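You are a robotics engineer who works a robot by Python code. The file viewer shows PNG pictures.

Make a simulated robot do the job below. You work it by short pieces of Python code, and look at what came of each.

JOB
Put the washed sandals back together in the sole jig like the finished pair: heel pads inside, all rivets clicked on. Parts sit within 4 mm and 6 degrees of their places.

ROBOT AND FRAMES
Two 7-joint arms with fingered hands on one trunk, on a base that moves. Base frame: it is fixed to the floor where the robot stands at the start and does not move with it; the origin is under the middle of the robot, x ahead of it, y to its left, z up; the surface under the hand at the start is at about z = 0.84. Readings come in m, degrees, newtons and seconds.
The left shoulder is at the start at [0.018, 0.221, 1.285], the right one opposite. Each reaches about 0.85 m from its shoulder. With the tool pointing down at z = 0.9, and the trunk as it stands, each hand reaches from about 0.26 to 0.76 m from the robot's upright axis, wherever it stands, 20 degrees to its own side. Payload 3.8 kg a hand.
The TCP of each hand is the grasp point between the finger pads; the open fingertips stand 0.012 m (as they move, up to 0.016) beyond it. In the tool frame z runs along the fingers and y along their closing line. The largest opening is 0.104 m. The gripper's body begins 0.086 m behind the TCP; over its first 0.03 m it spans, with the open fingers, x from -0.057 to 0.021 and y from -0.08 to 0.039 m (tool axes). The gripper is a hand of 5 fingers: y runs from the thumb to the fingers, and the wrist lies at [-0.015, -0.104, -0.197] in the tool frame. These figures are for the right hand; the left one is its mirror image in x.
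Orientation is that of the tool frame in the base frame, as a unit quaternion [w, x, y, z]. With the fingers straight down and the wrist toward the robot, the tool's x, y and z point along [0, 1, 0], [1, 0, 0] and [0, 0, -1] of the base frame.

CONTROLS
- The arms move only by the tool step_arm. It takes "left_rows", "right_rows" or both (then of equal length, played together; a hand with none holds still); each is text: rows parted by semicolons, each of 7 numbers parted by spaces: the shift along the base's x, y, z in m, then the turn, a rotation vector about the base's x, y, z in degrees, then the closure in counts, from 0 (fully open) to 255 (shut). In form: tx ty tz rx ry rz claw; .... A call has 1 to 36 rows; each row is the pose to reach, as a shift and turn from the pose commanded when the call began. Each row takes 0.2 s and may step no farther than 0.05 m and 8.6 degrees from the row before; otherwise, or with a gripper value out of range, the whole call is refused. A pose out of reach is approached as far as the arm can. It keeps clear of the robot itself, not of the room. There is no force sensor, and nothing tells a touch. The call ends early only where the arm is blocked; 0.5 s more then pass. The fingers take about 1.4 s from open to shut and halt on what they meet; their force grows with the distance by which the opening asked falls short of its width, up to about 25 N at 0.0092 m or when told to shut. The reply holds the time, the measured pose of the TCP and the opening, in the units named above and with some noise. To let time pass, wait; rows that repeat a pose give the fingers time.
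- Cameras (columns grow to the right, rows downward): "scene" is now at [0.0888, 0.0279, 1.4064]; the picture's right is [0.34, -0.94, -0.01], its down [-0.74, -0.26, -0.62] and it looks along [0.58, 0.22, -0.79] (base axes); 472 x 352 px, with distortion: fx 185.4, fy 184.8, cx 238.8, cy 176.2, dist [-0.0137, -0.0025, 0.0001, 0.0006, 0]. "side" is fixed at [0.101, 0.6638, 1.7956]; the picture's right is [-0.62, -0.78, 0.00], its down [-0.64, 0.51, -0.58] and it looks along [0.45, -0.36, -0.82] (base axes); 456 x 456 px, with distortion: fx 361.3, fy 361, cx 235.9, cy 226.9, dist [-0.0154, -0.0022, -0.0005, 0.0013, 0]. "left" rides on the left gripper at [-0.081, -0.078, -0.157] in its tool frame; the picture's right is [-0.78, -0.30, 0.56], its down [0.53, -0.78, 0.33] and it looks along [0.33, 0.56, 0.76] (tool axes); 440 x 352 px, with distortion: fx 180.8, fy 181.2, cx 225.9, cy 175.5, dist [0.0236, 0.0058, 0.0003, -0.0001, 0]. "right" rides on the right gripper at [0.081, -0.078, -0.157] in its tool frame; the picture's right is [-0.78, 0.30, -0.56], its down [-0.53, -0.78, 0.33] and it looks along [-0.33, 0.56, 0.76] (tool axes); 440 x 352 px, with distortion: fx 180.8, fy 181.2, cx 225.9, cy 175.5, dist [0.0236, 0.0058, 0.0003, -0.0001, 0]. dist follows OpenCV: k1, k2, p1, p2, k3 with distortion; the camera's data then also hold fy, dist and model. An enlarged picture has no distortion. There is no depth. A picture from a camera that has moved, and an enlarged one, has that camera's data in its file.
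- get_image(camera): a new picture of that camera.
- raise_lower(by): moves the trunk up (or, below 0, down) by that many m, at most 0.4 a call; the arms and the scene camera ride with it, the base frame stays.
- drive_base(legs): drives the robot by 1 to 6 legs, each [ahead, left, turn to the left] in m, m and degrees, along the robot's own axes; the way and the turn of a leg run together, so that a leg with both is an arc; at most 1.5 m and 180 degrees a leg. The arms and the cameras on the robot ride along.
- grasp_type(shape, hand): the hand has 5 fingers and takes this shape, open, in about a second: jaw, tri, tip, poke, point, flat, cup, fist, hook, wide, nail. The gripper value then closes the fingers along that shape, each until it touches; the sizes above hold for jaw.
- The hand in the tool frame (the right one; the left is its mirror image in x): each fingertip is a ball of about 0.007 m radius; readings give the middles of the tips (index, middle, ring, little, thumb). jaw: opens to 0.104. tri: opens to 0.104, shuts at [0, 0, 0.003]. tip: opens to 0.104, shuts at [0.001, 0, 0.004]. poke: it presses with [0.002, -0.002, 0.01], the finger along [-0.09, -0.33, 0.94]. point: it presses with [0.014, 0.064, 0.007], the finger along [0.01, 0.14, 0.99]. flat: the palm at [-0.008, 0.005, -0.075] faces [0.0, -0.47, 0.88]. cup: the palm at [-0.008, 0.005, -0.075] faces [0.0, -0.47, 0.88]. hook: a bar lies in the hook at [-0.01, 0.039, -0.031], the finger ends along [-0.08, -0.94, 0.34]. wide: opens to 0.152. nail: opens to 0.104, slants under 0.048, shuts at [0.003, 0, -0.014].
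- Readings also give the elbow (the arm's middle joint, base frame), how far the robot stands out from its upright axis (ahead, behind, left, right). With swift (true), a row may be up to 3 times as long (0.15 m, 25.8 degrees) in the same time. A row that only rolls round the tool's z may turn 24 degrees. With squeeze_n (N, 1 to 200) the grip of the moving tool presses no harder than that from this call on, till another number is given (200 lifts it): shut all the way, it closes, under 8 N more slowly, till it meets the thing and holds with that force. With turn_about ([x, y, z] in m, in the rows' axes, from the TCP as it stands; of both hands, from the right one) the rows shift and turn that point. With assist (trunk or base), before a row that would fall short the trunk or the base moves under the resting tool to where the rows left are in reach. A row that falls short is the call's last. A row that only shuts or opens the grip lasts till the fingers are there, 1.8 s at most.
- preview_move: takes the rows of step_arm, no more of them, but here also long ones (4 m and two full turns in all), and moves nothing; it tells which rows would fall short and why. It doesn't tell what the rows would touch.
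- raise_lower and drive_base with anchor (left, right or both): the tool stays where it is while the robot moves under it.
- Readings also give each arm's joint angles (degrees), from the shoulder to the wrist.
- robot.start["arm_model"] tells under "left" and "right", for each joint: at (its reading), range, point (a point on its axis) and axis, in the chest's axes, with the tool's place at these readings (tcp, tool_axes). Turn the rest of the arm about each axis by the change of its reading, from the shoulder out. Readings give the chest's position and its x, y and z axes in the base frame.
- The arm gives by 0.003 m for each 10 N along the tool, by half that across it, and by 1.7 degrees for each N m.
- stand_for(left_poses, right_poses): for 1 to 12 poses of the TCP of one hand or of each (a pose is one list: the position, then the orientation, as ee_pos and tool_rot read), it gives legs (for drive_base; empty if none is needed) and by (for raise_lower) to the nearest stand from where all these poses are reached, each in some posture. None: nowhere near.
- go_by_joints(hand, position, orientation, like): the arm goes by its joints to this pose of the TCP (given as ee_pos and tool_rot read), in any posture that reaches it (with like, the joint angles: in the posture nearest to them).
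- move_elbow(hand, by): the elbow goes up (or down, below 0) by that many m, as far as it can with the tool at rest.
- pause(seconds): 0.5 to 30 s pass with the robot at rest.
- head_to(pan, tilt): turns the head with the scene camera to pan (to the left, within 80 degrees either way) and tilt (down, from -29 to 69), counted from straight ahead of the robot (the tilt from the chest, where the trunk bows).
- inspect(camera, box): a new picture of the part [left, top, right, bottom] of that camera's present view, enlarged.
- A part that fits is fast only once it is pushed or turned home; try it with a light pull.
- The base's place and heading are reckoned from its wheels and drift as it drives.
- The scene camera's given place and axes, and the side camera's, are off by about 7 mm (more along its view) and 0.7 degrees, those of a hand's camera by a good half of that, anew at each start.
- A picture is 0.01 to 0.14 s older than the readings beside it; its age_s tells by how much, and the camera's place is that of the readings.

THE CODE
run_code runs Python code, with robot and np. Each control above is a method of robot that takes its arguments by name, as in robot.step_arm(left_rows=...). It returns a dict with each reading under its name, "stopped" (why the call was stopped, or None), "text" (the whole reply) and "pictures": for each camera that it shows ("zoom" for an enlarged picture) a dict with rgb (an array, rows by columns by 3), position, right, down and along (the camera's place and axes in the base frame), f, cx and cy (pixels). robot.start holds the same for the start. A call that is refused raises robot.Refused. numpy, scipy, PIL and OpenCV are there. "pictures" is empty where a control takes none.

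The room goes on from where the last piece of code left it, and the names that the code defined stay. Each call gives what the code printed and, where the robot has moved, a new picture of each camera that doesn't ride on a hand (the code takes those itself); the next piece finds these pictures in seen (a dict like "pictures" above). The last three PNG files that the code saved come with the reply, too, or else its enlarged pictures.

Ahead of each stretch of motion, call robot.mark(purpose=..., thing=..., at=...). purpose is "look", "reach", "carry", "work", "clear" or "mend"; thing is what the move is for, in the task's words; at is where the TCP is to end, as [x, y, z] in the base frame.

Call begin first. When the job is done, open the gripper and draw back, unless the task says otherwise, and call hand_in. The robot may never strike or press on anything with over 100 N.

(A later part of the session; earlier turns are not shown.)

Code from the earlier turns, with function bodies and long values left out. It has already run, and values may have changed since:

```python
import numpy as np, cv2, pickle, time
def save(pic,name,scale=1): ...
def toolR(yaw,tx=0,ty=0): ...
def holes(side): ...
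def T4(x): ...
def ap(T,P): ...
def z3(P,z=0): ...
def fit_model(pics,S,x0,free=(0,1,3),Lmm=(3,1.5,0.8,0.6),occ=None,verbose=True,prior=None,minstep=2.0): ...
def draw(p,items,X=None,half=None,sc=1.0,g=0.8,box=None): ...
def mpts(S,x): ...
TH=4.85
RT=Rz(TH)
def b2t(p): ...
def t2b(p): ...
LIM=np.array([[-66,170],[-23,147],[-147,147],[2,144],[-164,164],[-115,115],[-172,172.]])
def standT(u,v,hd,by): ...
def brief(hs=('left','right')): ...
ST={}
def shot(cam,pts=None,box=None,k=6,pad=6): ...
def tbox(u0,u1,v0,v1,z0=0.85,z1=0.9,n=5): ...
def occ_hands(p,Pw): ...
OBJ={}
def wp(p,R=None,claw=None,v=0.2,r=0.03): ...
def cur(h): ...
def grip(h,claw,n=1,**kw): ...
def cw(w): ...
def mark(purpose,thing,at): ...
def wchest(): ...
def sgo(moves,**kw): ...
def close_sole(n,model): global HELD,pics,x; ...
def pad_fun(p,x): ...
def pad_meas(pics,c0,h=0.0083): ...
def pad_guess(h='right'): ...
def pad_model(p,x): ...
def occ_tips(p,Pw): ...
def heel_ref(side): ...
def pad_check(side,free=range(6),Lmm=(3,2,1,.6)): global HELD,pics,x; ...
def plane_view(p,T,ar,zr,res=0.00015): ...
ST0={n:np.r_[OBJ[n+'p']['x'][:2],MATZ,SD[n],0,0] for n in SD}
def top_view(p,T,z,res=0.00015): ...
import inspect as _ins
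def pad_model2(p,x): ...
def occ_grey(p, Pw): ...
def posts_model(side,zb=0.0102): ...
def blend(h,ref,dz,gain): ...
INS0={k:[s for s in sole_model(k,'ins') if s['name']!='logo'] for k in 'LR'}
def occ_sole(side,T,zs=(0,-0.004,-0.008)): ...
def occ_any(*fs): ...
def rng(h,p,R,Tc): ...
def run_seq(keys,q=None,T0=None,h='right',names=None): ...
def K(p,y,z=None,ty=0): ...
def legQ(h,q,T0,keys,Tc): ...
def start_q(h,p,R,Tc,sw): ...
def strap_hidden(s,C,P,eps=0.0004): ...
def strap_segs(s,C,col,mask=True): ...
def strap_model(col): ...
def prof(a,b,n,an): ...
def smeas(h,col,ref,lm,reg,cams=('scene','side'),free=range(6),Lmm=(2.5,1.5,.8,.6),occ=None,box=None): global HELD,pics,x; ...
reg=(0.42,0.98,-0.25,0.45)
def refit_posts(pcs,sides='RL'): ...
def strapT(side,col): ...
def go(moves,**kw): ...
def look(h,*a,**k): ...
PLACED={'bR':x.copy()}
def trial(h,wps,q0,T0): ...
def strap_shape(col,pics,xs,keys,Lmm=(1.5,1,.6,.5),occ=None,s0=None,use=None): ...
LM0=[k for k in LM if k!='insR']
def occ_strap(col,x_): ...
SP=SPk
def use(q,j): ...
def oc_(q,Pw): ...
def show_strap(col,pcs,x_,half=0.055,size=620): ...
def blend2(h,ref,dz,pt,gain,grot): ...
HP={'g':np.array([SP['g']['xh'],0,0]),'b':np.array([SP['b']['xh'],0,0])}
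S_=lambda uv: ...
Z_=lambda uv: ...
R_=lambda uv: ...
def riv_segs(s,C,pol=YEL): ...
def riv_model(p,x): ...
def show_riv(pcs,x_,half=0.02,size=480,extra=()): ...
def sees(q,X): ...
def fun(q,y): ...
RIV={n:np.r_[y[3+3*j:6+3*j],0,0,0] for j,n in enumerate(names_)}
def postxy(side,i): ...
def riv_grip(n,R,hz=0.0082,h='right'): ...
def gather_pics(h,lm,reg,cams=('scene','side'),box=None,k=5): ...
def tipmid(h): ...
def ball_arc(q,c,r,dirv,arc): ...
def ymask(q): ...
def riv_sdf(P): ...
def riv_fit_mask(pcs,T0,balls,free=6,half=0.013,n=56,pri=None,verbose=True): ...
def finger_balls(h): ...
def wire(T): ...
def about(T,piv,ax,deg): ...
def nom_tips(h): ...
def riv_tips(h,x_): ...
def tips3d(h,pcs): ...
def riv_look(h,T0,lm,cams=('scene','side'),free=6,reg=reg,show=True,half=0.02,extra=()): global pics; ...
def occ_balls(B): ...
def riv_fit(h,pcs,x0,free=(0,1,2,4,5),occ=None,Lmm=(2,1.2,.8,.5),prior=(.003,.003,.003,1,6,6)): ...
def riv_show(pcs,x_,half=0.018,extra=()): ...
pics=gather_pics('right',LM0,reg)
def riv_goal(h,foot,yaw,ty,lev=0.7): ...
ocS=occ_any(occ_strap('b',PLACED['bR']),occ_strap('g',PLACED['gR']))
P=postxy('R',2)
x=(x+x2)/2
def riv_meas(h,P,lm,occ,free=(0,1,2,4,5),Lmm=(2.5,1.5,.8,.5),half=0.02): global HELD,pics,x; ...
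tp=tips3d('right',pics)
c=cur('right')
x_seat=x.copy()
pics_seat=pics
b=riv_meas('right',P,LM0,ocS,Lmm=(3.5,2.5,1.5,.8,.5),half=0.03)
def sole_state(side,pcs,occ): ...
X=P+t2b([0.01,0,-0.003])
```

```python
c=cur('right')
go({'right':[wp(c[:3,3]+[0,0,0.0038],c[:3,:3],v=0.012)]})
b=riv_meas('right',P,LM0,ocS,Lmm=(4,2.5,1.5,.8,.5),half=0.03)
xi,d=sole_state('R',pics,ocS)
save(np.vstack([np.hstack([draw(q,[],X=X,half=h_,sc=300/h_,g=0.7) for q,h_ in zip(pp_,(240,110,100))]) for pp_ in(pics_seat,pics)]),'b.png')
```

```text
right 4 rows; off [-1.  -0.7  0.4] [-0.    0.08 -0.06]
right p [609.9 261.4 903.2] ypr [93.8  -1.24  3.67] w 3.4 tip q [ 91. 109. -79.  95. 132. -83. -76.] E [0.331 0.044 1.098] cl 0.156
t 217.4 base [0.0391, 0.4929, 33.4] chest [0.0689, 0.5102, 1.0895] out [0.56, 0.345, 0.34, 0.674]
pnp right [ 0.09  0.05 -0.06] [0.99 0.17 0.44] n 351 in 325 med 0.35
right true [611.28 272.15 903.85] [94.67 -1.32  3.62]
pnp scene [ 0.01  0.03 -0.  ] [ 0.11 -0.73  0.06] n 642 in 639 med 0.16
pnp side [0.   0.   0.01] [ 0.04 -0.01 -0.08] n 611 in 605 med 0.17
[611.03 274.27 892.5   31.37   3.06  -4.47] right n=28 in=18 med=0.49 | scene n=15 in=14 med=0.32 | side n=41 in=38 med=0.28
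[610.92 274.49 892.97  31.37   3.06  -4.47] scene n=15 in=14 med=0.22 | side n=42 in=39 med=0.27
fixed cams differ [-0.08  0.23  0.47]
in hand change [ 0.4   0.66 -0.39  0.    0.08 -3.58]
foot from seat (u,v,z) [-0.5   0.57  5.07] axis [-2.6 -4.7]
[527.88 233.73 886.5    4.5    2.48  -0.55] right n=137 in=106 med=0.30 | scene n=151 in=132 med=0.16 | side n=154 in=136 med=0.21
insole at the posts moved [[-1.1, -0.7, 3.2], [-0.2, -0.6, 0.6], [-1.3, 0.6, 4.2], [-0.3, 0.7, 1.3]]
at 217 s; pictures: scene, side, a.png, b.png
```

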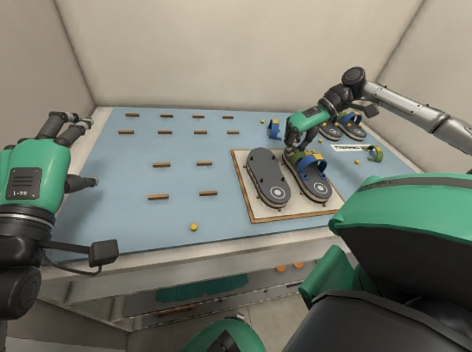

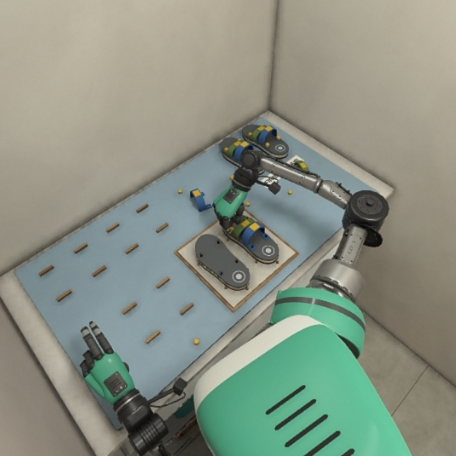

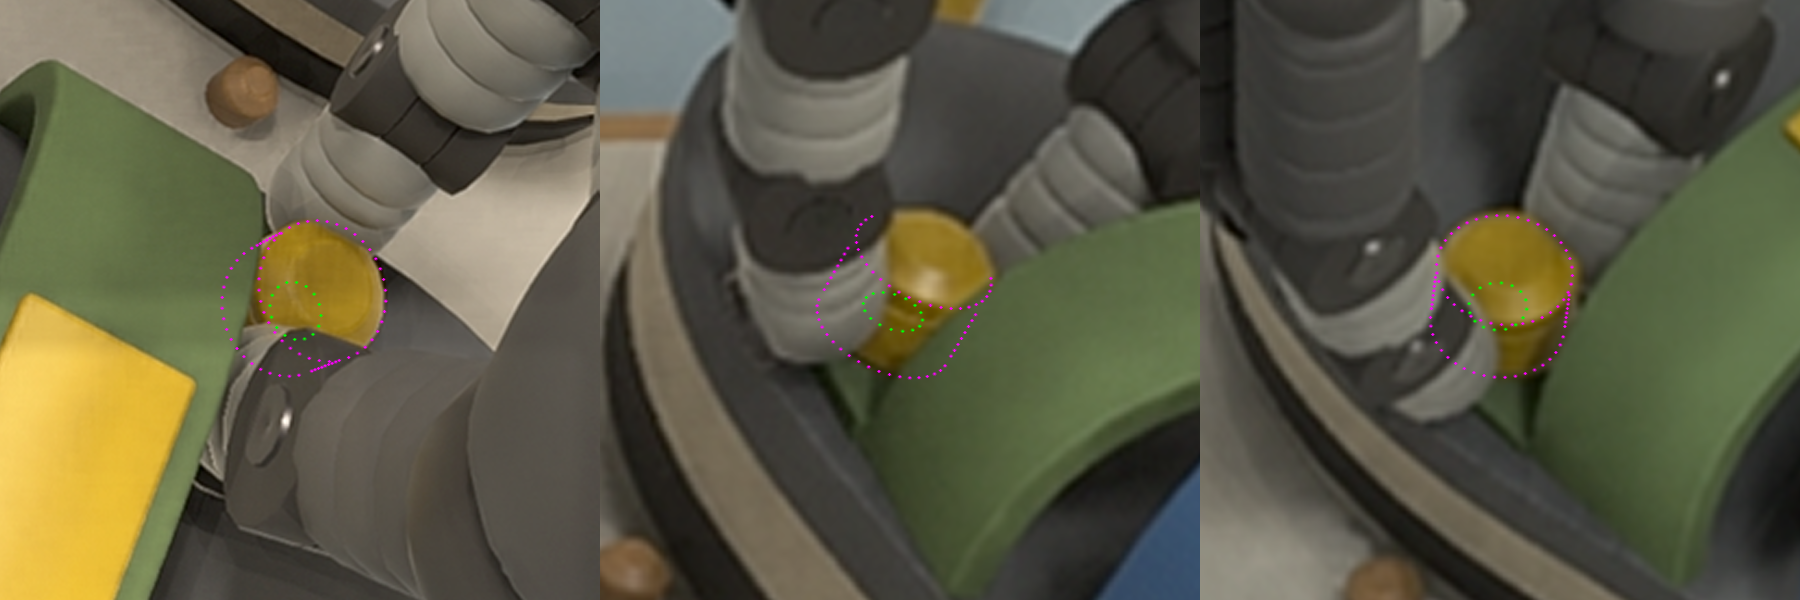

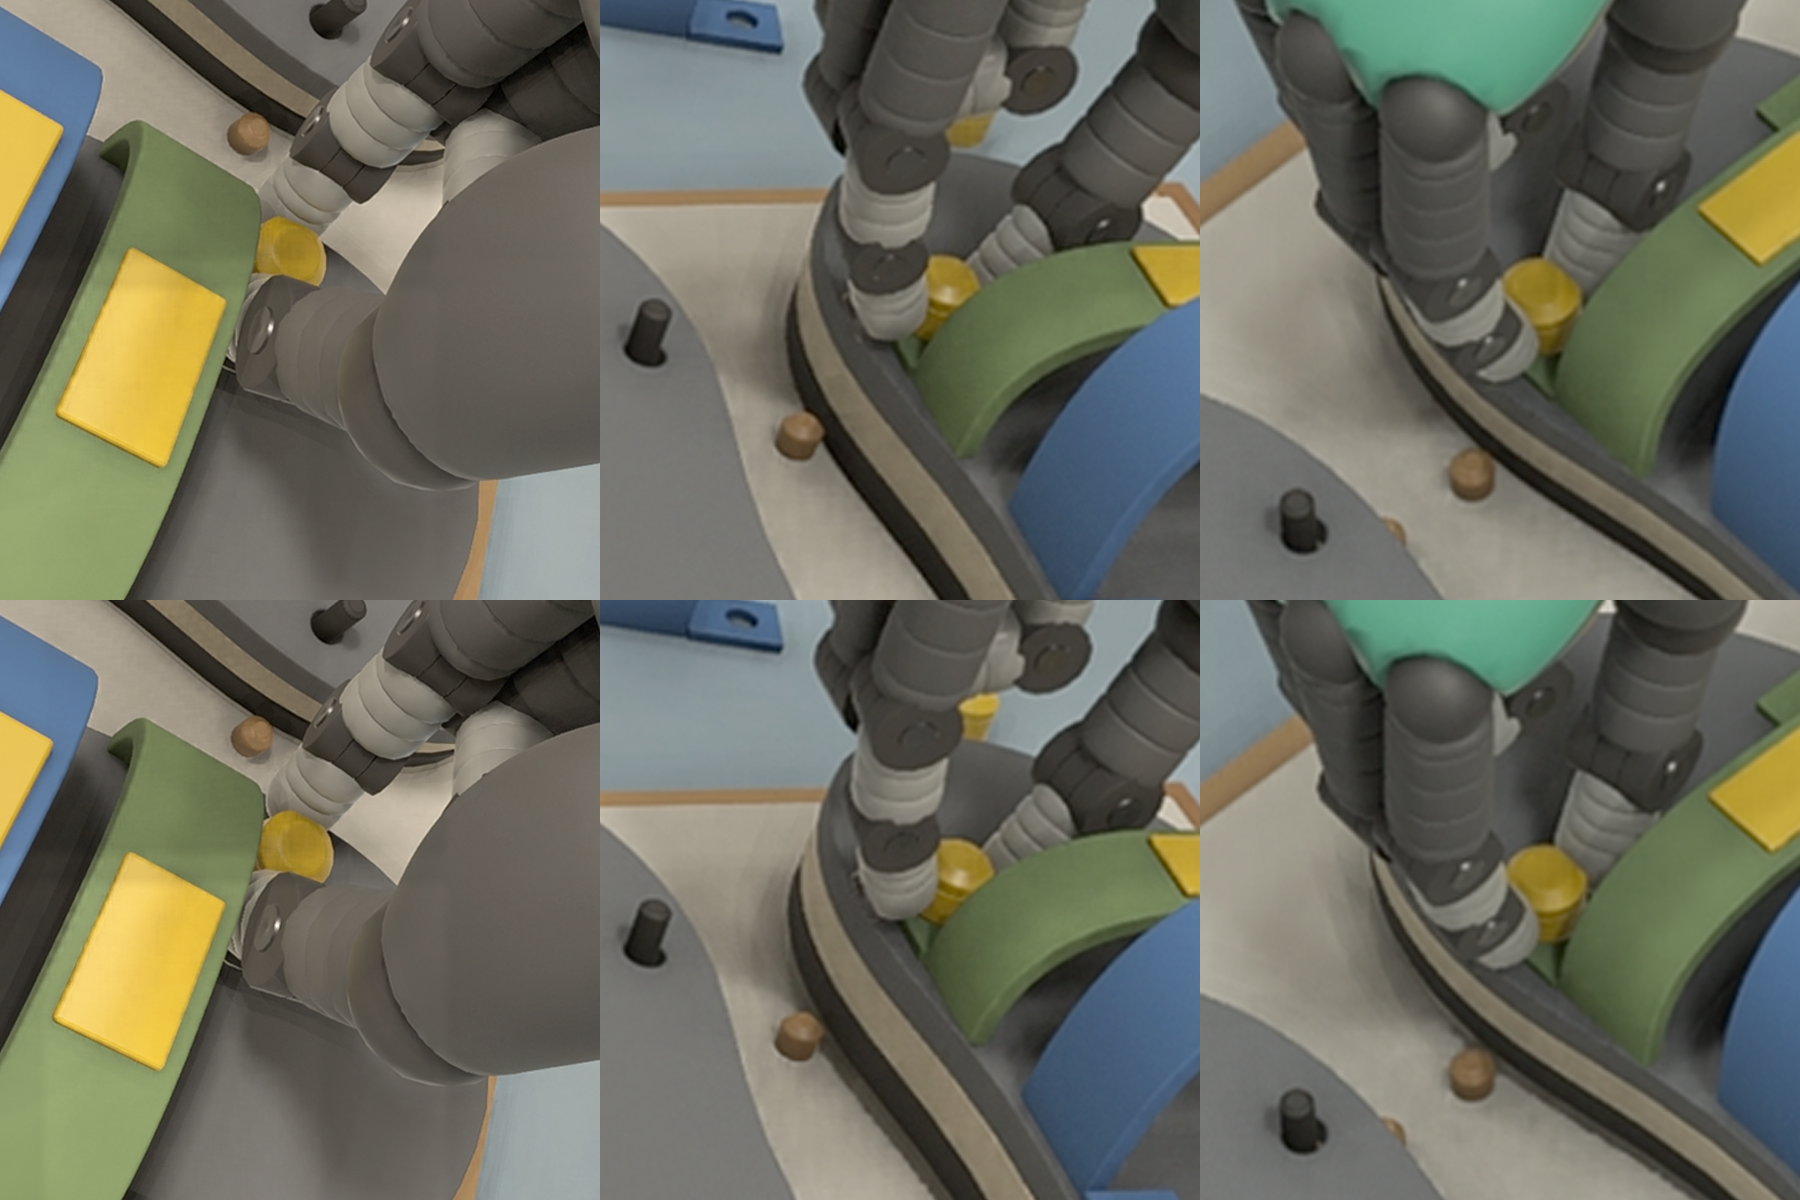

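```python
c=cur('right'); mark('clear','rivet',c[:3,3]-[0,0,0.0038])
go({'right':[wp(c[:3,3]+t2b([0.0004,-0.0002,-0.0038]),c[:3,:3],v=0.015)]})
grip('right',cw(0.024))
pics=gather_pics('right',LM0,reg); xi,d=sole_state('R',pics,ocS)
x=riv_fit('right',pics,x_seat,free=(0,1,2),occ=ocS); print('rivet from seat',((x[:3]-P)@RT*1000).round(2))
DONE={('R',2):x.copy()}
Pp=b2t(mpts(OBJ['plate']['S'],OBJ['plate']['x'])); print('plate',Pp.min(0),Pp.max(0))
print({k:b2t(v[:3]).round(3).tolist() for k,v in RIV.items()})
save(draw(pics[2],[],X=t2b([0.66,0.15,0.87]),half=230,sc=2.2),'a.png')
```

```text
right 3 rows; off [0.9 0.1 1.5] [ 0.11 -0.16 -0.04]
right p [611.2 261.2 901. ] ypr [93.77 -1.34  3.5 ] w 3.5 tip q [ 91. 109. -80.  94. 132. -82. -76.] E [0.334 0.048 1.097] cl 0.152
t 218.3 base [0.0391, 0.4929, 33.4] chest [0.0689, 0.5103, 1.0895] out [0.56, 0.345, 0.34, 0.675]
right w 24.3 [[-0.1, 20.6, 4.1], [-7.4, -5.4, -48.0], [-25.6, -5.8, -55.9], [-36.8, -7.8, -63.5], [0.2, -19.8, 2.8]]
pnp right [ 0.08 -0.05 -0.04] [ 0.6   0.5  -0.67] n 347 in 315 med 0.37
right true [611.89 272.09 900.52] [94.63 -1.37  3.54]
pnp scene [0.01 0.03 0.  ] [ 0.19 -0.72  0.03] n 641 in 636 med 0.17
pnp side [0.   0.   0.01] [ 0.05 -0.01 -0.09] n 625 in 619 med 0.16
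[528.35 234.5  884.53   3.96   0.21   0.13] right n=104 in=90 med=0.27 | scene n=144 in=138 med=0.19 | side n=133 in=130 med=0.19
insole at the posts moved [[-0.4, 0.1, 0.1], [-0.1, 0.1, -0.2], [-0.4, 0.6, -0.1], [-0.1, 0.6, -0.4]]
[611.37 274.24 888.57  31.3    2.92  -1.54] right n=48 in=32 med=0.41 | scene n=34 in=21 med=0.67 | side n=65 in=42 med=0.45
rivet from seat [-0.11  0.39  0.91]
plate [0.4556 0.1197 0.8583] [0.7052 0.3792 0.8583]
{'r2': [0.559, -0.03, 0.851], 'r3': [0.631, -0.051, 0.851], 'r4': [0.693, 0.092, 0.851], 'r5': [0.74, 0.154, 0.851], 'r1': [0.453, 0.513, 0.851], 'r6': [0.757, 0.026, 0.851], 'r7': [0.817, 0.048, 0.851], 'r8': [0.893, 0.222, 0.851]}
at 220 s; pictures: scene, side, a.png
```

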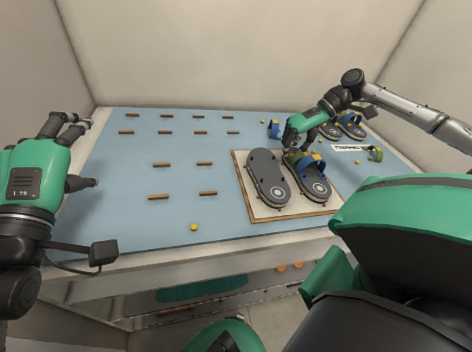

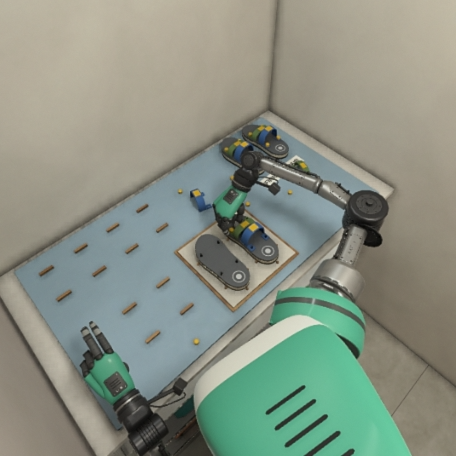

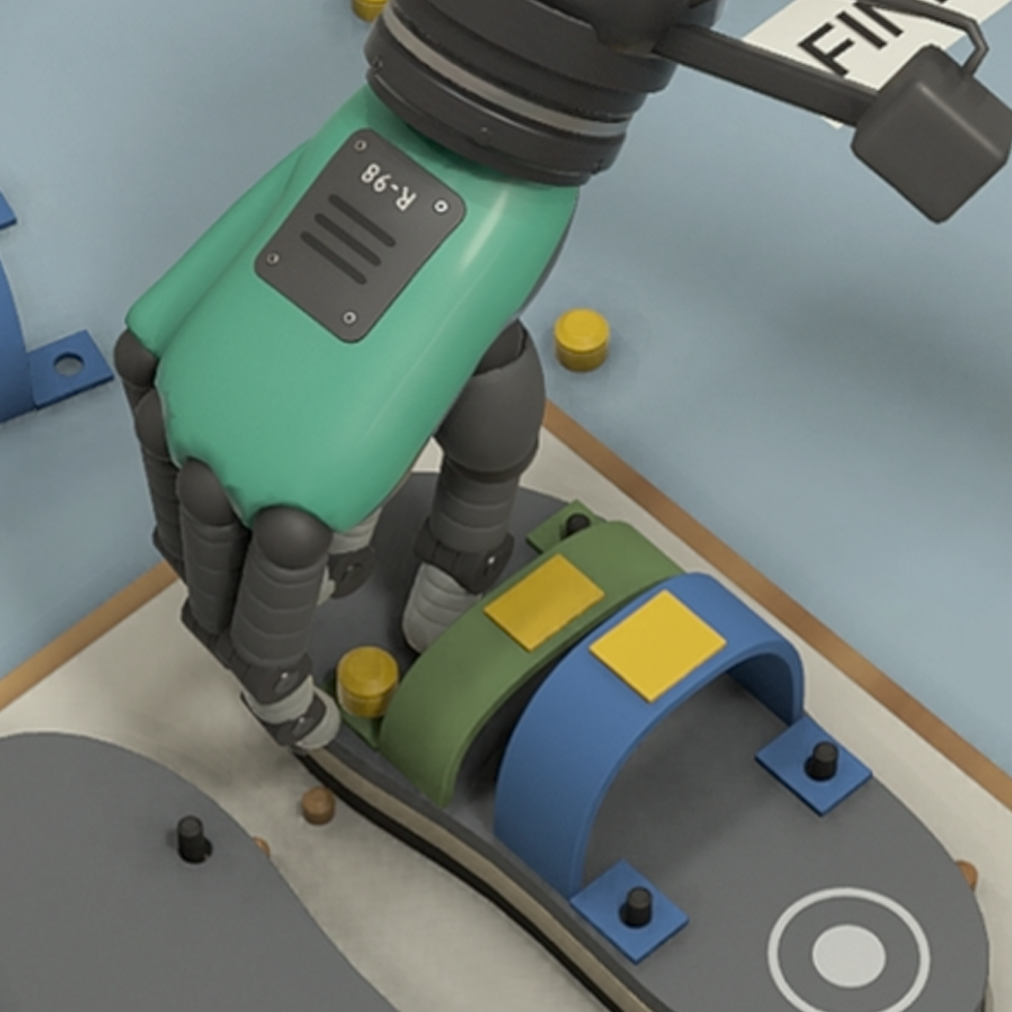

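```python
a=shot('side',tbox(0.40,0.98,-0.25,0.60),k=3); b=shot('scene',tbox(0.40,0.98,-0.25,0.60),k=3)
print(a['rgb'].shape,b['rgb'].shape)
save(a['rgb'],'a.png'); save(b['rgb'],'b.png')
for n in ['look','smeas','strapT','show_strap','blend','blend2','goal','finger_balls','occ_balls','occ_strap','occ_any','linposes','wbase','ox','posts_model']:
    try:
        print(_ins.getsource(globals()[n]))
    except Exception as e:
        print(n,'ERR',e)
```

```text
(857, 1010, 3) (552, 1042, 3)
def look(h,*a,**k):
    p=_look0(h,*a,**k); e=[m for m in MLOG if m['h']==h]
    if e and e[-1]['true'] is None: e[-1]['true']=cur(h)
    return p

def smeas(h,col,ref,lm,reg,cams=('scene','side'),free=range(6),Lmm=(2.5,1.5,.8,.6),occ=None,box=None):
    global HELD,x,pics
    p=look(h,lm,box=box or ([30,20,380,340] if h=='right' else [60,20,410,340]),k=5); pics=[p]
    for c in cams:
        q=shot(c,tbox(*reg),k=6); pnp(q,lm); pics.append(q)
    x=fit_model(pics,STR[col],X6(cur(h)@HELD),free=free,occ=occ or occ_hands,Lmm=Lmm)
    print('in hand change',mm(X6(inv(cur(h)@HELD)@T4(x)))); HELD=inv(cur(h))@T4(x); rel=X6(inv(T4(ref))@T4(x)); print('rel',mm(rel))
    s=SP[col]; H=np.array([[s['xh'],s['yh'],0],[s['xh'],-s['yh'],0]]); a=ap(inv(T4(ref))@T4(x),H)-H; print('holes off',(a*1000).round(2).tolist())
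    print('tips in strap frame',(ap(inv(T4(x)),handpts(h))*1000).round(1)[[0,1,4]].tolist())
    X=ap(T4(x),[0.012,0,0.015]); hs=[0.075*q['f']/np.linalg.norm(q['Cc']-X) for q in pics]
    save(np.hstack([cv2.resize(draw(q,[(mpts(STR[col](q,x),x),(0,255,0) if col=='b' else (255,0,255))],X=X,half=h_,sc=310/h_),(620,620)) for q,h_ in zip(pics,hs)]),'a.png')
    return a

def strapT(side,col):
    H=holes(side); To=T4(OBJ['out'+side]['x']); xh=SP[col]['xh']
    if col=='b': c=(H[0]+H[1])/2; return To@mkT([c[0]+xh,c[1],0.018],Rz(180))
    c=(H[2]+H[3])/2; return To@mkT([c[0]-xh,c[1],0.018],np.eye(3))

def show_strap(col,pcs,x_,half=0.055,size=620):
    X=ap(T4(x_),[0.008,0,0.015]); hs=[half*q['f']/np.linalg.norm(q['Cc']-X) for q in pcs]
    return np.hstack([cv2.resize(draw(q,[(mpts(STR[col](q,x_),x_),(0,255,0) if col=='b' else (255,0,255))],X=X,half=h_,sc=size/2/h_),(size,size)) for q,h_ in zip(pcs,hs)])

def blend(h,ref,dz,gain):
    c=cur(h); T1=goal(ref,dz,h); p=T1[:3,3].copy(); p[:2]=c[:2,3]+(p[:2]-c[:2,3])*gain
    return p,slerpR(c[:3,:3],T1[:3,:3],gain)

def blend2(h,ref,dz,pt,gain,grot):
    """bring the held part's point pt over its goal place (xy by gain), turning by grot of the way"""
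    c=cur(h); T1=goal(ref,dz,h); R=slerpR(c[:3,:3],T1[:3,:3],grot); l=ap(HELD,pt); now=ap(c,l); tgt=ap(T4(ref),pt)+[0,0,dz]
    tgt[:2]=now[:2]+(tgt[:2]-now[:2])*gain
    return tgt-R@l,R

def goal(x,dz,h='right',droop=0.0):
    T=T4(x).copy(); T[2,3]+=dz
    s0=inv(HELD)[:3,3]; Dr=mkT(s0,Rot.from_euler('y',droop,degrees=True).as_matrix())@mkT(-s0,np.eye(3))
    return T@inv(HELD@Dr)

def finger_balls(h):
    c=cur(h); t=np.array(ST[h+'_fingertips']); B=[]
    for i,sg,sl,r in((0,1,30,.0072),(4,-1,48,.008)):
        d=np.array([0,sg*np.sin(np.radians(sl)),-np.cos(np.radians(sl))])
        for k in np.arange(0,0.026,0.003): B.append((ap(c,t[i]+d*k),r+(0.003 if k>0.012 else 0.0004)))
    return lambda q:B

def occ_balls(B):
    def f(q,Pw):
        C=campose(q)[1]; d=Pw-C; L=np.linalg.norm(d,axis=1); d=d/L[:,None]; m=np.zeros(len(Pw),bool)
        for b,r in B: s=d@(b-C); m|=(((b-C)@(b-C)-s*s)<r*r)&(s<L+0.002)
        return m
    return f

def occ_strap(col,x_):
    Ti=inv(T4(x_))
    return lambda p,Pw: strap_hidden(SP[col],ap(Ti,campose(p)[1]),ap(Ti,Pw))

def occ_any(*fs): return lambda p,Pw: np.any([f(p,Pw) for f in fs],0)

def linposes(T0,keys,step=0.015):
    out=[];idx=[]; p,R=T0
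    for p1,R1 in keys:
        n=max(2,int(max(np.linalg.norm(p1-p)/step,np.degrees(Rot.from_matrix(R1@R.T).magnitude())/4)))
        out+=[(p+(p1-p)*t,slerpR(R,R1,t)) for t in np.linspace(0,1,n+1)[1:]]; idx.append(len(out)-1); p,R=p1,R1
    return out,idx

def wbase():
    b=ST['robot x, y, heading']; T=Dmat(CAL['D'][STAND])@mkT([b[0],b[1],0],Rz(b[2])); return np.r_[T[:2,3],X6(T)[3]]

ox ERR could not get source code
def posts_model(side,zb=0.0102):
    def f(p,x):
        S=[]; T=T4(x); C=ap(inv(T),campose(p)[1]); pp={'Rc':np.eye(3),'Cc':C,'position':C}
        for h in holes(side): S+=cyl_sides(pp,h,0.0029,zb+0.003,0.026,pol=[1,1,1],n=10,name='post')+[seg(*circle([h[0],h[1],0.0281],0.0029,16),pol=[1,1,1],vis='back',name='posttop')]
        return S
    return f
at 220 s; pictures: a.png, b.png
```

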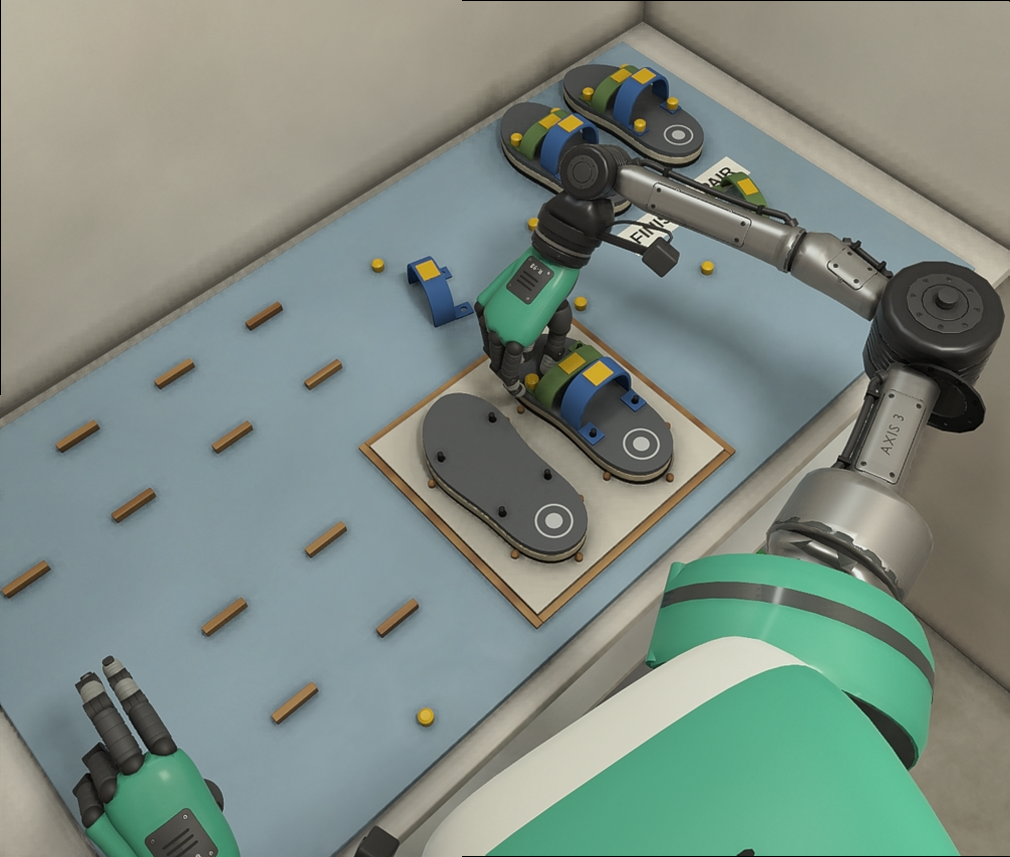

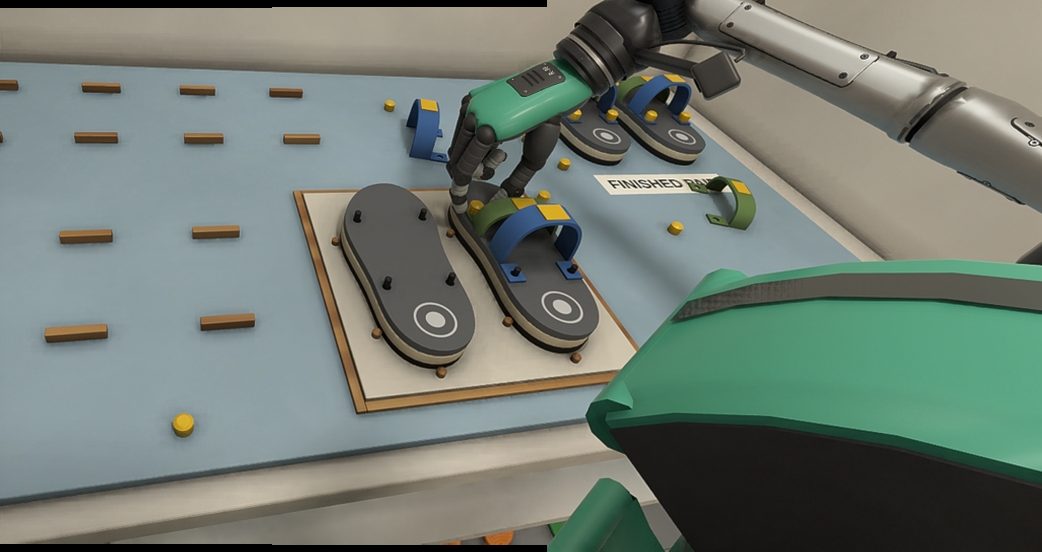

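```python
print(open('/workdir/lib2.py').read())
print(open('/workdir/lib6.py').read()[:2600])
for s in 'RL':
    for i in range(4): print(s,i,(b2t(postxy(s,i))*1000).round(1))
for k,v in RIV.items(): print(k,(b2t(v[:3])*1000).round(1))
print({k:(b2t(v[:3])*1000).round(1).tolist()+[round(v[3]-TH,1)] for k,v in ST0.items()})
print(SP)
print(HP, DONE, PLACED)
brief()
print(LIM)
print(np.array(ST['right_fingertips'])*1000)
save(shot('side',tbox(0.50,0.80,0.05,0.35),k=6)['rgb'],'a.png')
```

```text
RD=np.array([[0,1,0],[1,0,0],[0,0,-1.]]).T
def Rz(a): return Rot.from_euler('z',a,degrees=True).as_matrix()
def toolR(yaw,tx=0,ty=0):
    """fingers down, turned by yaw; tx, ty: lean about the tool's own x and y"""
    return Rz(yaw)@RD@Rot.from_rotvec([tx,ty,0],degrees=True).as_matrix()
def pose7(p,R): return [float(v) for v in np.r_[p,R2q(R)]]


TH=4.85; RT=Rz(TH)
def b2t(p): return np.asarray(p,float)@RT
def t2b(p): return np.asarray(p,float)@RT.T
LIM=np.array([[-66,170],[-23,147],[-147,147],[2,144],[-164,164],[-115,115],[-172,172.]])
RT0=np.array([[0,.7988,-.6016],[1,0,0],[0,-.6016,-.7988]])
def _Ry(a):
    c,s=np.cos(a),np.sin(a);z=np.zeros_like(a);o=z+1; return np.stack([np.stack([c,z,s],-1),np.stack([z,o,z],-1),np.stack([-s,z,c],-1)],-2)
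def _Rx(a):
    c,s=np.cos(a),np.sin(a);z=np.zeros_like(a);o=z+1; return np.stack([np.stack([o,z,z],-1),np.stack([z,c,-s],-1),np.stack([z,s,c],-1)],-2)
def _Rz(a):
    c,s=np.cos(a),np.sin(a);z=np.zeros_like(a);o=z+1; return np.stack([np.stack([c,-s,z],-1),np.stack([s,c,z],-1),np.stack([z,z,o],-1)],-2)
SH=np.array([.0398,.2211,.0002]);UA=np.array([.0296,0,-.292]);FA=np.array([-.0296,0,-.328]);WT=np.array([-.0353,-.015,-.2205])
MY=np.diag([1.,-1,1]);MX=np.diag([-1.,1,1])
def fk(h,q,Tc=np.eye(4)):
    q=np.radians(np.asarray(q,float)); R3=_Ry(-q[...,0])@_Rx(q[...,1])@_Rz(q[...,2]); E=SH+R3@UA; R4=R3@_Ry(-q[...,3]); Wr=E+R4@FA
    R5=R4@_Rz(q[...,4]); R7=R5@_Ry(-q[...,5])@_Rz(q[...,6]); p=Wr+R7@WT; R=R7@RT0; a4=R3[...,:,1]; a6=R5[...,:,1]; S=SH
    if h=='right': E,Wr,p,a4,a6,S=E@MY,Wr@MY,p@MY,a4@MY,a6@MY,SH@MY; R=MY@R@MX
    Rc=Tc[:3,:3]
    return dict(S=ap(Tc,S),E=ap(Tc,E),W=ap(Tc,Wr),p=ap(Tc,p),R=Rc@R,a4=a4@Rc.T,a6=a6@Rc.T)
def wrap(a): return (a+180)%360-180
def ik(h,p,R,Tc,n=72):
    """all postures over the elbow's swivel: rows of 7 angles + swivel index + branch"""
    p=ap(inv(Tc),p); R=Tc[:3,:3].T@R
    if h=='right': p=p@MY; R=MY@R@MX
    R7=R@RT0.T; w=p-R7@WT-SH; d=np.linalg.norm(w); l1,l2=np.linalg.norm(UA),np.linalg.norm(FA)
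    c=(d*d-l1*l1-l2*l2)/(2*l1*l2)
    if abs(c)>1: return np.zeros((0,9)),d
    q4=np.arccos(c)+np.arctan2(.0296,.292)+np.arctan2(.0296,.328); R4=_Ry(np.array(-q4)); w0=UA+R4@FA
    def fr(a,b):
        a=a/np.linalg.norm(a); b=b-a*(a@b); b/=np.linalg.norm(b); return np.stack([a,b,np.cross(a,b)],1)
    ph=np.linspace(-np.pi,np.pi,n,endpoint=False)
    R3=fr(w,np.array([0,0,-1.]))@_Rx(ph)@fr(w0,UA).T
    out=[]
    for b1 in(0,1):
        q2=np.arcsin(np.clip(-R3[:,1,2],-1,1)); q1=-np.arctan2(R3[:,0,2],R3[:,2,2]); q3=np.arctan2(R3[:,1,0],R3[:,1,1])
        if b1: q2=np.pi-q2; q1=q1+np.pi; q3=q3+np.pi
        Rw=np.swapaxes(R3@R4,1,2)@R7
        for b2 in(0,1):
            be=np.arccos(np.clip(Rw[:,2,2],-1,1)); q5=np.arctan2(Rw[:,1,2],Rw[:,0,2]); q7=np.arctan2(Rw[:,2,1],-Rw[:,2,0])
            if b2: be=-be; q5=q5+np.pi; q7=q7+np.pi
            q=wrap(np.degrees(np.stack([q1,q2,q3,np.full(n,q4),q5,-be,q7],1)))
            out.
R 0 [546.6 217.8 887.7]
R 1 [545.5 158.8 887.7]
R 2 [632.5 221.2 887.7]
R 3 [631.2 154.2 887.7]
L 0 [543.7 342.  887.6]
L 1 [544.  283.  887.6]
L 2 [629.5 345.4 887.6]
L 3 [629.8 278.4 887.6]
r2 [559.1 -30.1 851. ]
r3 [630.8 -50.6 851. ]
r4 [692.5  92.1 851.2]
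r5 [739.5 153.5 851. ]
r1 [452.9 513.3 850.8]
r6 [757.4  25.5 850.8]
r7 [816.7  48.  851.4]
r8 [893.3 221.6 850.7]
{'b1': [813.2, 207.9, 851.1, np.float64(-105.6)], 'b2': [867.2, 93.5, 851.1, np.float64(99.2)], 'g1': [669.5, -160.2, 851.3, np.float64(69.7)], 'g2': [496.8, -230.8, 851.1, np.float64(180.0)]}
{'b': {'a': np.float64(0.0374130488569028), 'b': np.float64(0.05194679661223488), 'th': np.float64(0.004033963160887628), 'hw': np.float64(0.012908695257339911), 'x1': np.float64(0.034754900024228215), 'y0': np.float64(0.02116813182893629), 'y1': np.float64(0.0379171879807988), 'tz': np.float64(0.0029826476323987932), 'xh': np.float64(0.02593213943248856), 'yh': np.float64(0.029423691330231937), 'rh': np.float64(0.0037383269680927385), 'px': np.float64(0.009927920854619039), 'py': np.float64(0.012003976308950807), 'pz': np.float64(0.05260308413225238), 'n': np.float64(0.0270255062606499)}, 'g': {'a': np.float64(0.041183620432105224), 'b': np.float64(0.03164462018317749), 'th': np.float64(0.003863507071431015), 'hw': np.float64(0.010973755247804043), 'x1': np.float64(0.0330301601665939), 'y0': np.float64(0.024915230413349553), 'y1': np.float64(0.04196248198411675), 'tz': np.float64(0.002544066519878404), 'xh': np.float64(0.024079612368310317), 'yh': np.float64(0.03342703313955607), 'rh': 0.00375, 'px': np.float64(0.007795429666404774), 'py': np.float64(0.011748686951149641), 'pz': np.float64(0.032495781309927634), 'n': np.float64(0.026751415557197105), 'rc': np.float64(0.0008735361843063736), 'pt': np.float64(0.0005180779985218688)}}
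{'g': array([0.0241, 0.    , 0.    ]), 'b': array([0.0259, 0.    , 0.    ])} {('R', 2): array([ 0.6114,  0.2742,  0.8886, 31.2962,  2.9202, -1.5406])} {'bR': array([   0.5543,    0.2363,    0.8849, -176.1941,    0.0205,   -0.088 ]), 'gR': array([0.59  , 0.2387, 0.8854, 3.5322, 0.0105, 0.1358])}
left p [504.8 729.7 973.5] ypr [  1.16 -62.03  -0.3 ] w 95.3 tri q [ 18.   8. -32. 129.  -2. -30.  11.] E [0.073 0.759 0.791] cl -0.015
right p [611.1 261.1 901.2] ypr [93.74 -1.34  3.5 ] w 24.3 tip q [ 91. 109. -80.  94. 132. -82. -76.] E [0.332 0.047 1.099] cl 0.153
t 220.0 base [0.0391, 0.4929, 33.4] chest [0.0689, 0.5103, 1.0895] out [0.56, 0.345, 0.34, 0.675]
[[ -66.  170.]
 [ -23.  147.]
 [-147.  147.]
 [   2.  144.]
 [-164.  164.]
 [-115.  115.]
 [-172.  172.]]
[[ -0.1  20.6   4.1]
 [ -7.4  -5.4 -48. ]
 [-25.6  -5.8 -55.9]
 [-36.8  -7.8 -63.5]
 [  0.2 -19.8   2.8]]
at 220 s; pictures: a.png
```

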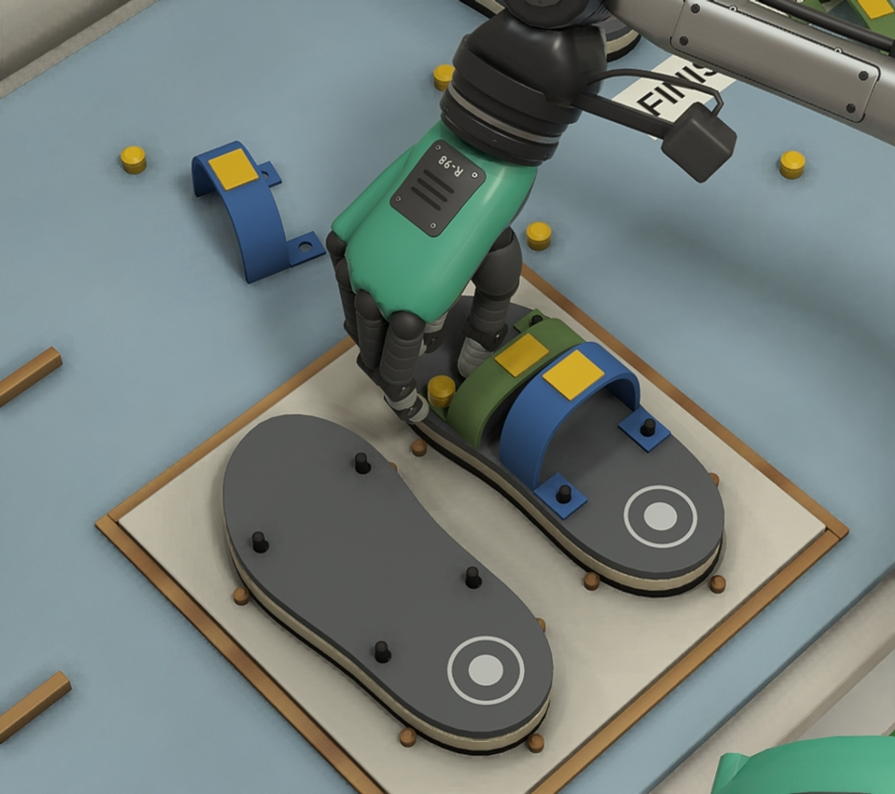

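```python
for n in ['f1p','f2p','logoF1','logoF2','label','plate']:
    o=OBJ[n]; print(n,(b2t(o['x'][:3])*1000).round(1),round(o['x'][3]-TH,1))
TB=standT(0.105,0.2,-20,-0.19); TA=wchest()
print('--- present stand, right')
for i in (3,0):
  for yaw,ty in ((90,3),(90,-10),(105,-10),(75,-10)):
    print('R',i,yaw,ty,rng('right',postxy('R',i)+[0,0,0.012],toolR(TH+yaw,0,ty),TA))
for n in ['r3','r4','r5','r6','r7','r8']:
  for yaw in (20,45,70,90):
    print(n,yaw,rng('right',RIV[n][:3]+[0,0,0.013],toolR(TH+yaw,0,3),TA))
print('--- stand B, right')
for s,i in (('L',0),('L',2),('L',3),('R',0)):
  for yaw,ty in ((90,3),(90,-10),(75,3)):
    print(s,i,yaw,ty,rng('right',postxy(s,i)+[0,0,0.012],toolR(TH+yaw,0,ty),TB))
for n in ['r3','r4','r5','r6','r7']:
  for yaw in (20,45,70,90):
    print(n,yaw,rng('right',RIV[n][:3]+[0,0,0.013],toolR(TH+yaw,0,3),TB))
print('--- stand B, left')
for s,i in (('L',1),('L',2),('L',3),('R',1)):
  for yaw,ty in ((-90,-3),(-90,10),(-105,10)):
    print(s,i,yaw,ty,rng('left',postxy(s,i)+[0,0,0.012],toolR(TH+yaw,0,ty),TB))
for n in ['r1','r4','r5','r6','r7','r8']:
  for yaw in (-20,-45,-70,-90):
    print(n,yaw,rng('left',RIV[n][:3]+[0,0,0.013],toolR(TH+yaw,0,-3),TB))
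p=look('right',LM0,box=[30,20,380,340],k=4); save(p['rgb'],'a.png')
```

```text
f1p [855.2 -47.4 929.8] 90.2
f2p [ 855.4 -172.3  929.8] 90.4
logoF1 [790.4 -48.1 877.6] -4.9
logoF2 [ 790.6 -172.   877.6] -4.9
label [ 720.6 -110.1  851.4] 0.0
plate [580.4 249.4 858.3] 0.1
--- present stand, right
R 3 90 3 d 0.494 sw 45..160 best jm 28 [ 86. 111. -78.  86. 133. -87. -86.  85.]
R 3 90 -10 d 0.458 sw 35..155 best jm 28 [105. 119. -89.  96. 125. -81. -88.  75.]
R 3 105 -10 d 0.481 sw 45..160 best jm 30 [  88.  114.  -79.   90.  134.  -85. -105.   85.]
R 3 75 -10 d 0.432 sw 30..110 best jm 26 [-39.  54.  76. 103. 103. -89. -67.  50.]
R 0 90 3 d 0.388 sw 40..115 best jm 22 [106. 125. -89. 114. 126. -85. -71.  75.]
R 0 90 -10 d 0.352 sw 30..115 best jm 21 [-42.  44.  79. 122. 109. -94. -70.  50.]
R 0 105 -10 d 0.375 sw 40..115 best jm 18 [106. 129. -89. 117. 127. -84. -91.  75.]
R 0 75 -10 d 0.326 sw 25..100 best jm 16 [-32.  37.  77. 128.  98. -95. -56.  40.]
r3 20 d 0.529 sw 20..160 best jm 31 [-35.  52.  83.  75.  85. -84. -44.  40.]
r3 45 d 0.575 sw 10..160 best jm 32 [104. 115. -94.  56. 128. -80. -77.  80.]
r3 70 d 0.612 sw 40..160 best jm 18 [  73.   99.  -83.   32.  145.  -97. -108.  100.]
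r3 90 none d 0.634
r4 20 d 0.462 sw 35..160 best jm 37 [-29.  53.  68.  95.  79. -77. -20.  45.]
r4 45 d 0.509 sw 35..160 best jm 34 [ 95. 113. -90.  82. 126. -63. -56.  85.]
r4 70 d 0.552 sw 25..160 best jm 32 [ 93. 103. -88.  66. 132. -81. -82.  85.]
r4 90 d 0.580 sw 45..115 best jm 23 [  41.   97.  -44.   54.  140.  -92. -103.   95.]
r5 20 d 0.465 sw 45..160 best jm 43 [-22.  61.  56.  95.  76. -72. -10.  50.]
r5 45 d 0.510 sw 40..160 best jm 42 [106. 105. -96.  81. 117. -62. -46.  80.]
r5 70 d 0.556 sw 20..160 best jm 36 [ 117.   95. -106.   65.  126.  -79.  -74.   80.]
r5 90 d 0.587 sw 35..160 best jm 24 [-37.  98.  34.  50. 140. -89. -98.  95.]
r6 20 d 0.555 sw 20..160 best jm 42 [-22.  69.  59.  65.  87. -73. -34.  50.]
r6 45 d 0.601 sw -15..160 best jm 36 [-30.  86.  45.  41. 122. -78. -70.  75.]
r6 70 none d 0.645
r6 90 none d 0.672
r7 20 d 0.587 sw -15..160 best jm 48 [  9.  80.  20.  50.  96. -66. -36.  60.]
r7 45 none d 0.633
r7 70 none d 0.678
r7 90 none d 0.707
r8 20 d 0.578 sw -10..160 best jm 53 [ 66.  70. -37.  55.  82. -62. -14.  60.]
r8 45 d 0.620 sw -15..115 best jm 19 [ 84.  46.  20.  21.  29. -84. -63. -15.]
r8 70 none d 0.667
r8 90 none d 0.701
--- stand B, right
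L 0 90 3 d 0.543 sw 60..140 best jm 10 [103. -13. -90.  70. 112. -59. -32. 100.]
L 0 90 -10 d 0.505 sw 50..150 best jm 15 [103.  -8. -89.  83.  95. -53. -24. 100.]
L 0 75 3 d 0.517 sw 50..145 best jm 14 [103.  -9. -90.  79.  99. -54.  -9. 100.]
L 2 90 3 none d 0.620
L 2 90 -10 none d 0.580
L 2 75 3 none d 0.594
L 3 90 3 d 0.594 sw 70..130 best jm 7 [104. -16. -91.  46. 123. -68. -53. 100.]
L 3 90 -10 d 0.552 sw 45..140 best jm 16 [104.  -7. -91.  66. 110. -56. -46. 100.]
L 3 75 3 d 0.567 sw 45..140 best jm 14 [104.  -9. -91.  60. 113. -58. -31. 100.]
R 0 90 3 d 0.496 sw 20..135 best jm 31 [105.   8. -92.  86. 117. -60. -39. 100.]
R 0 90 -10 d 0.453 sw 15..140 best jm 36 [105.  13. -91.  98. 102. -52. -33. 100.]
R 0 75 3 d 0.468 sw 15..140 best jm 35 [105.  12. -91.  94. 106. -54. -17. 100.]
r3 20 d 0.450 sw -10..135 best jm 39 [ 65.  32. -47.  98.  57. -76.   9.  55.]
r3 45 d 0.490 sw -15..135 best jm 38 [ 69.  30. -48.  87.  76. -77. -22.  55.]
r3 70 d 0.536 sw 10..125 best jm 45 [ 98.  32. -89.  72. 119. -68. -55.  90.]
r3 90 d 0.572 sw 25..125 best jm 35 [101.  23. -94.  58. 129. -80. -79.  95.]
r4 20 d 0.510 sw 5..155 best jm 39 [ 99.  16. -91.  81.  72. -54.  32.  95.]
r4 45 d 0.540 sw 5..140 best jm 37 [100.  14. -91.  71.  98. -51. -11.  95.]
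r4 70 d 0.583 sw 5..130 best jm 29 [100.   6. -91.  52. 119. -64. -50.  95.]
r4 90 d 0.620 sw 20..125 best jm 12 [100. -11. -91.  21. 127. -83. -80.  95.]
r5 20 d 0.567 sw 25..160 best jm 22 [ 99.  -1. -90.  60.  74. -53.  27.  95.]
r5 45 d 0.594 sw 25..140 best jm 18 [ 99.  -5. -91.  46. 102. -53. -18.  95.]
r5 70 none d 0.635
r5 90 none d 0.672
r6 20 d 0.570 sw 0..150 best jm 34 [100.  11. -92.  58.  87. -50.   9.  95.]
r6 45 d 0.605 sw -5..135 best jm 27 [100.   4. -92.  39. 114. -57. -36.  95.]
r6 70 none d 0.650
r6 90 none d 0.686
r7 20 none d 0.630
r7 45 none d 0.663
r7 70 none d 0.707
r7 90 none d 0.745
--- stand B, left
L 1 -90 -3 d 0.320 sw 60..125 best jm 15 [ 15.  66.   8. 129.  99. -82. -30.  60.]
L 1 -90 10 d 0.275 sw 55..130 best jm 5 [  4.  61.  19. 139.  88. -81. -33.  55.]
L 1 -105 10 d 0.303 sw 60..125 best jm 11 [  8.  66.  14. 133.  99. -81. -49.  60.]
L 2 -90 -3 d 0.411 sw 50..120 best jm 35 [ 28.  78.  -7. 109. 112. -79. -49.  70.]
L 2 -90 10 d 0.367 sw 55..120 best jm 25 [  9.  65.  18. 119.  95. -82. -49.  55.]
L 2 -105 10 d 0.394 sw 55..120 best jm 31 [ 16.  74.   7. 113. 108. -81. -66.  65.]
L 3 -90 -3 d 0.406 sw 55..120 best jm 34 [ 48.  69. -26. 110. 103. -80. -38.  65.]
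L 3 -90 10 d 0.361 sw 55..125 best jm 24 [ 29.  62.  -4. 120.  88. -81. -39.  55.]
L 3 -105 10 d 0.389 sw 55..120 best jm 30 [ 38.  66. -14. 114. 100. -82. -56.  60.]
R 1 -90 -3 d 0.343 sw 70..135 best jm 20 [ 64.  60. -47. 124.  91. -72. -13.  70.]
R 1 -90 10 d 0.301 sw 65..140 best jm 11 [ 53.  57. -36. 133.  75. -75. -12.  65.]
R 1 -105 10 d 0.326 sw 70..135 best jm 16 [ 62.  61. -45. 128.  89. -71. -30.  70.]
r1 -20 none d 0.223
r1 -45 none d 0.268
r1 -70 d 0.306 sw 35..100 best jm 12 [ -38.   30.   73.  132.  103. -100.  -56.   45.]
r1 -90 d 0.329 sw 45..125 best jm 14 [-52.  41.  74. 127. 113. -97. -72.  60.]
r4 -20 d 0.423 sw 70..140 best jm 38 [ 90.  43. -81. 106.  50. -74.  66.  85.]
r4 -45 d 0.436 sw 70..130 best jm 42 [ 75.  43. -61. 102.  58. -69.  29.  70.]
r4 -70 d 0.469 sw 65..130 best jm 51 [ 82.  44. -68.  93.  82. -62.  -5.  75.]
r4 -90 d 0.505 sw 60..130 best jm 54 [ 94.  42. -83.  83. 106. -61. -35.  85.]
r5 -20 d 0.436 sw 70..130 best jm 42 [ 79.  49. -66. 102.  50. -73.  52.  75.]
r5 -45 d 0.456 sw 65..130 best jm 47 [ 74.  50. -58.  97.  66. -65.  17.  70.]
r5 -70 d 0.494 sw 60..130 best jm 58 [ 94.  51. -83.  86.  99. -55. -19.  85.]
r5 -90 d 0.531 sw 55..125 best jm 50 [ 95.  46. -84.  74. 114. -65. -47.  85.]
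r6 -20 d 0.514 sw 65..145 best jm 50 [101.  27. -93.  80.  59. -64.  62.  95.]
r6 -45 d 0.525 sw 60..140 best jm 53 [ 98.  30. -88.  76.  74. -54.  26.  90.]
r6 -70 d 0.556 sw 50..135 best jm 50 [ 98.  27. -89.  65. 100. -53. -16.  90.]
r6 -90 d 0.591 sw -15..125 best jm 43 [ 99.  20. -89.  48. 117. -63. -49.  90.]
r7 -20 d 0.552 sw 50..140 best jm 48 [ 98.  25. -88.  66.  62. -60.  49.  90.]
r7 -45 d 0.567 sw 40..140 best jm 49 [ 99.  26. -89.  60.  84. -51.  11.  90.]
r7 -70 d 0.601 sw -15..130 best jm 40 [ 90.  18. -63.  42.  87. -65. -33.  65.]
r7 -90 none d 0.636
r8 -20 d 0.564 sw 40..130 best jm 59 [ 93.  42. -79.  61.  71. -56.  23.  80.]
r8 -45 d 0.593 sw -15..130 best jm 45 [ 80.  31. -40.  47.  65. -69. -22.  45.]
r8 -70 none d 0.635
r8 -90 none d 0.672
pnp right [ 0.07 -0.04 -0.04] [ 0.6   0.49 -0.61] n 348 in 340 med 0.34
right true [611.92 272.05 900.58] [94.61 -1.36  3.53]
at 220 s; pictures: a.png
```

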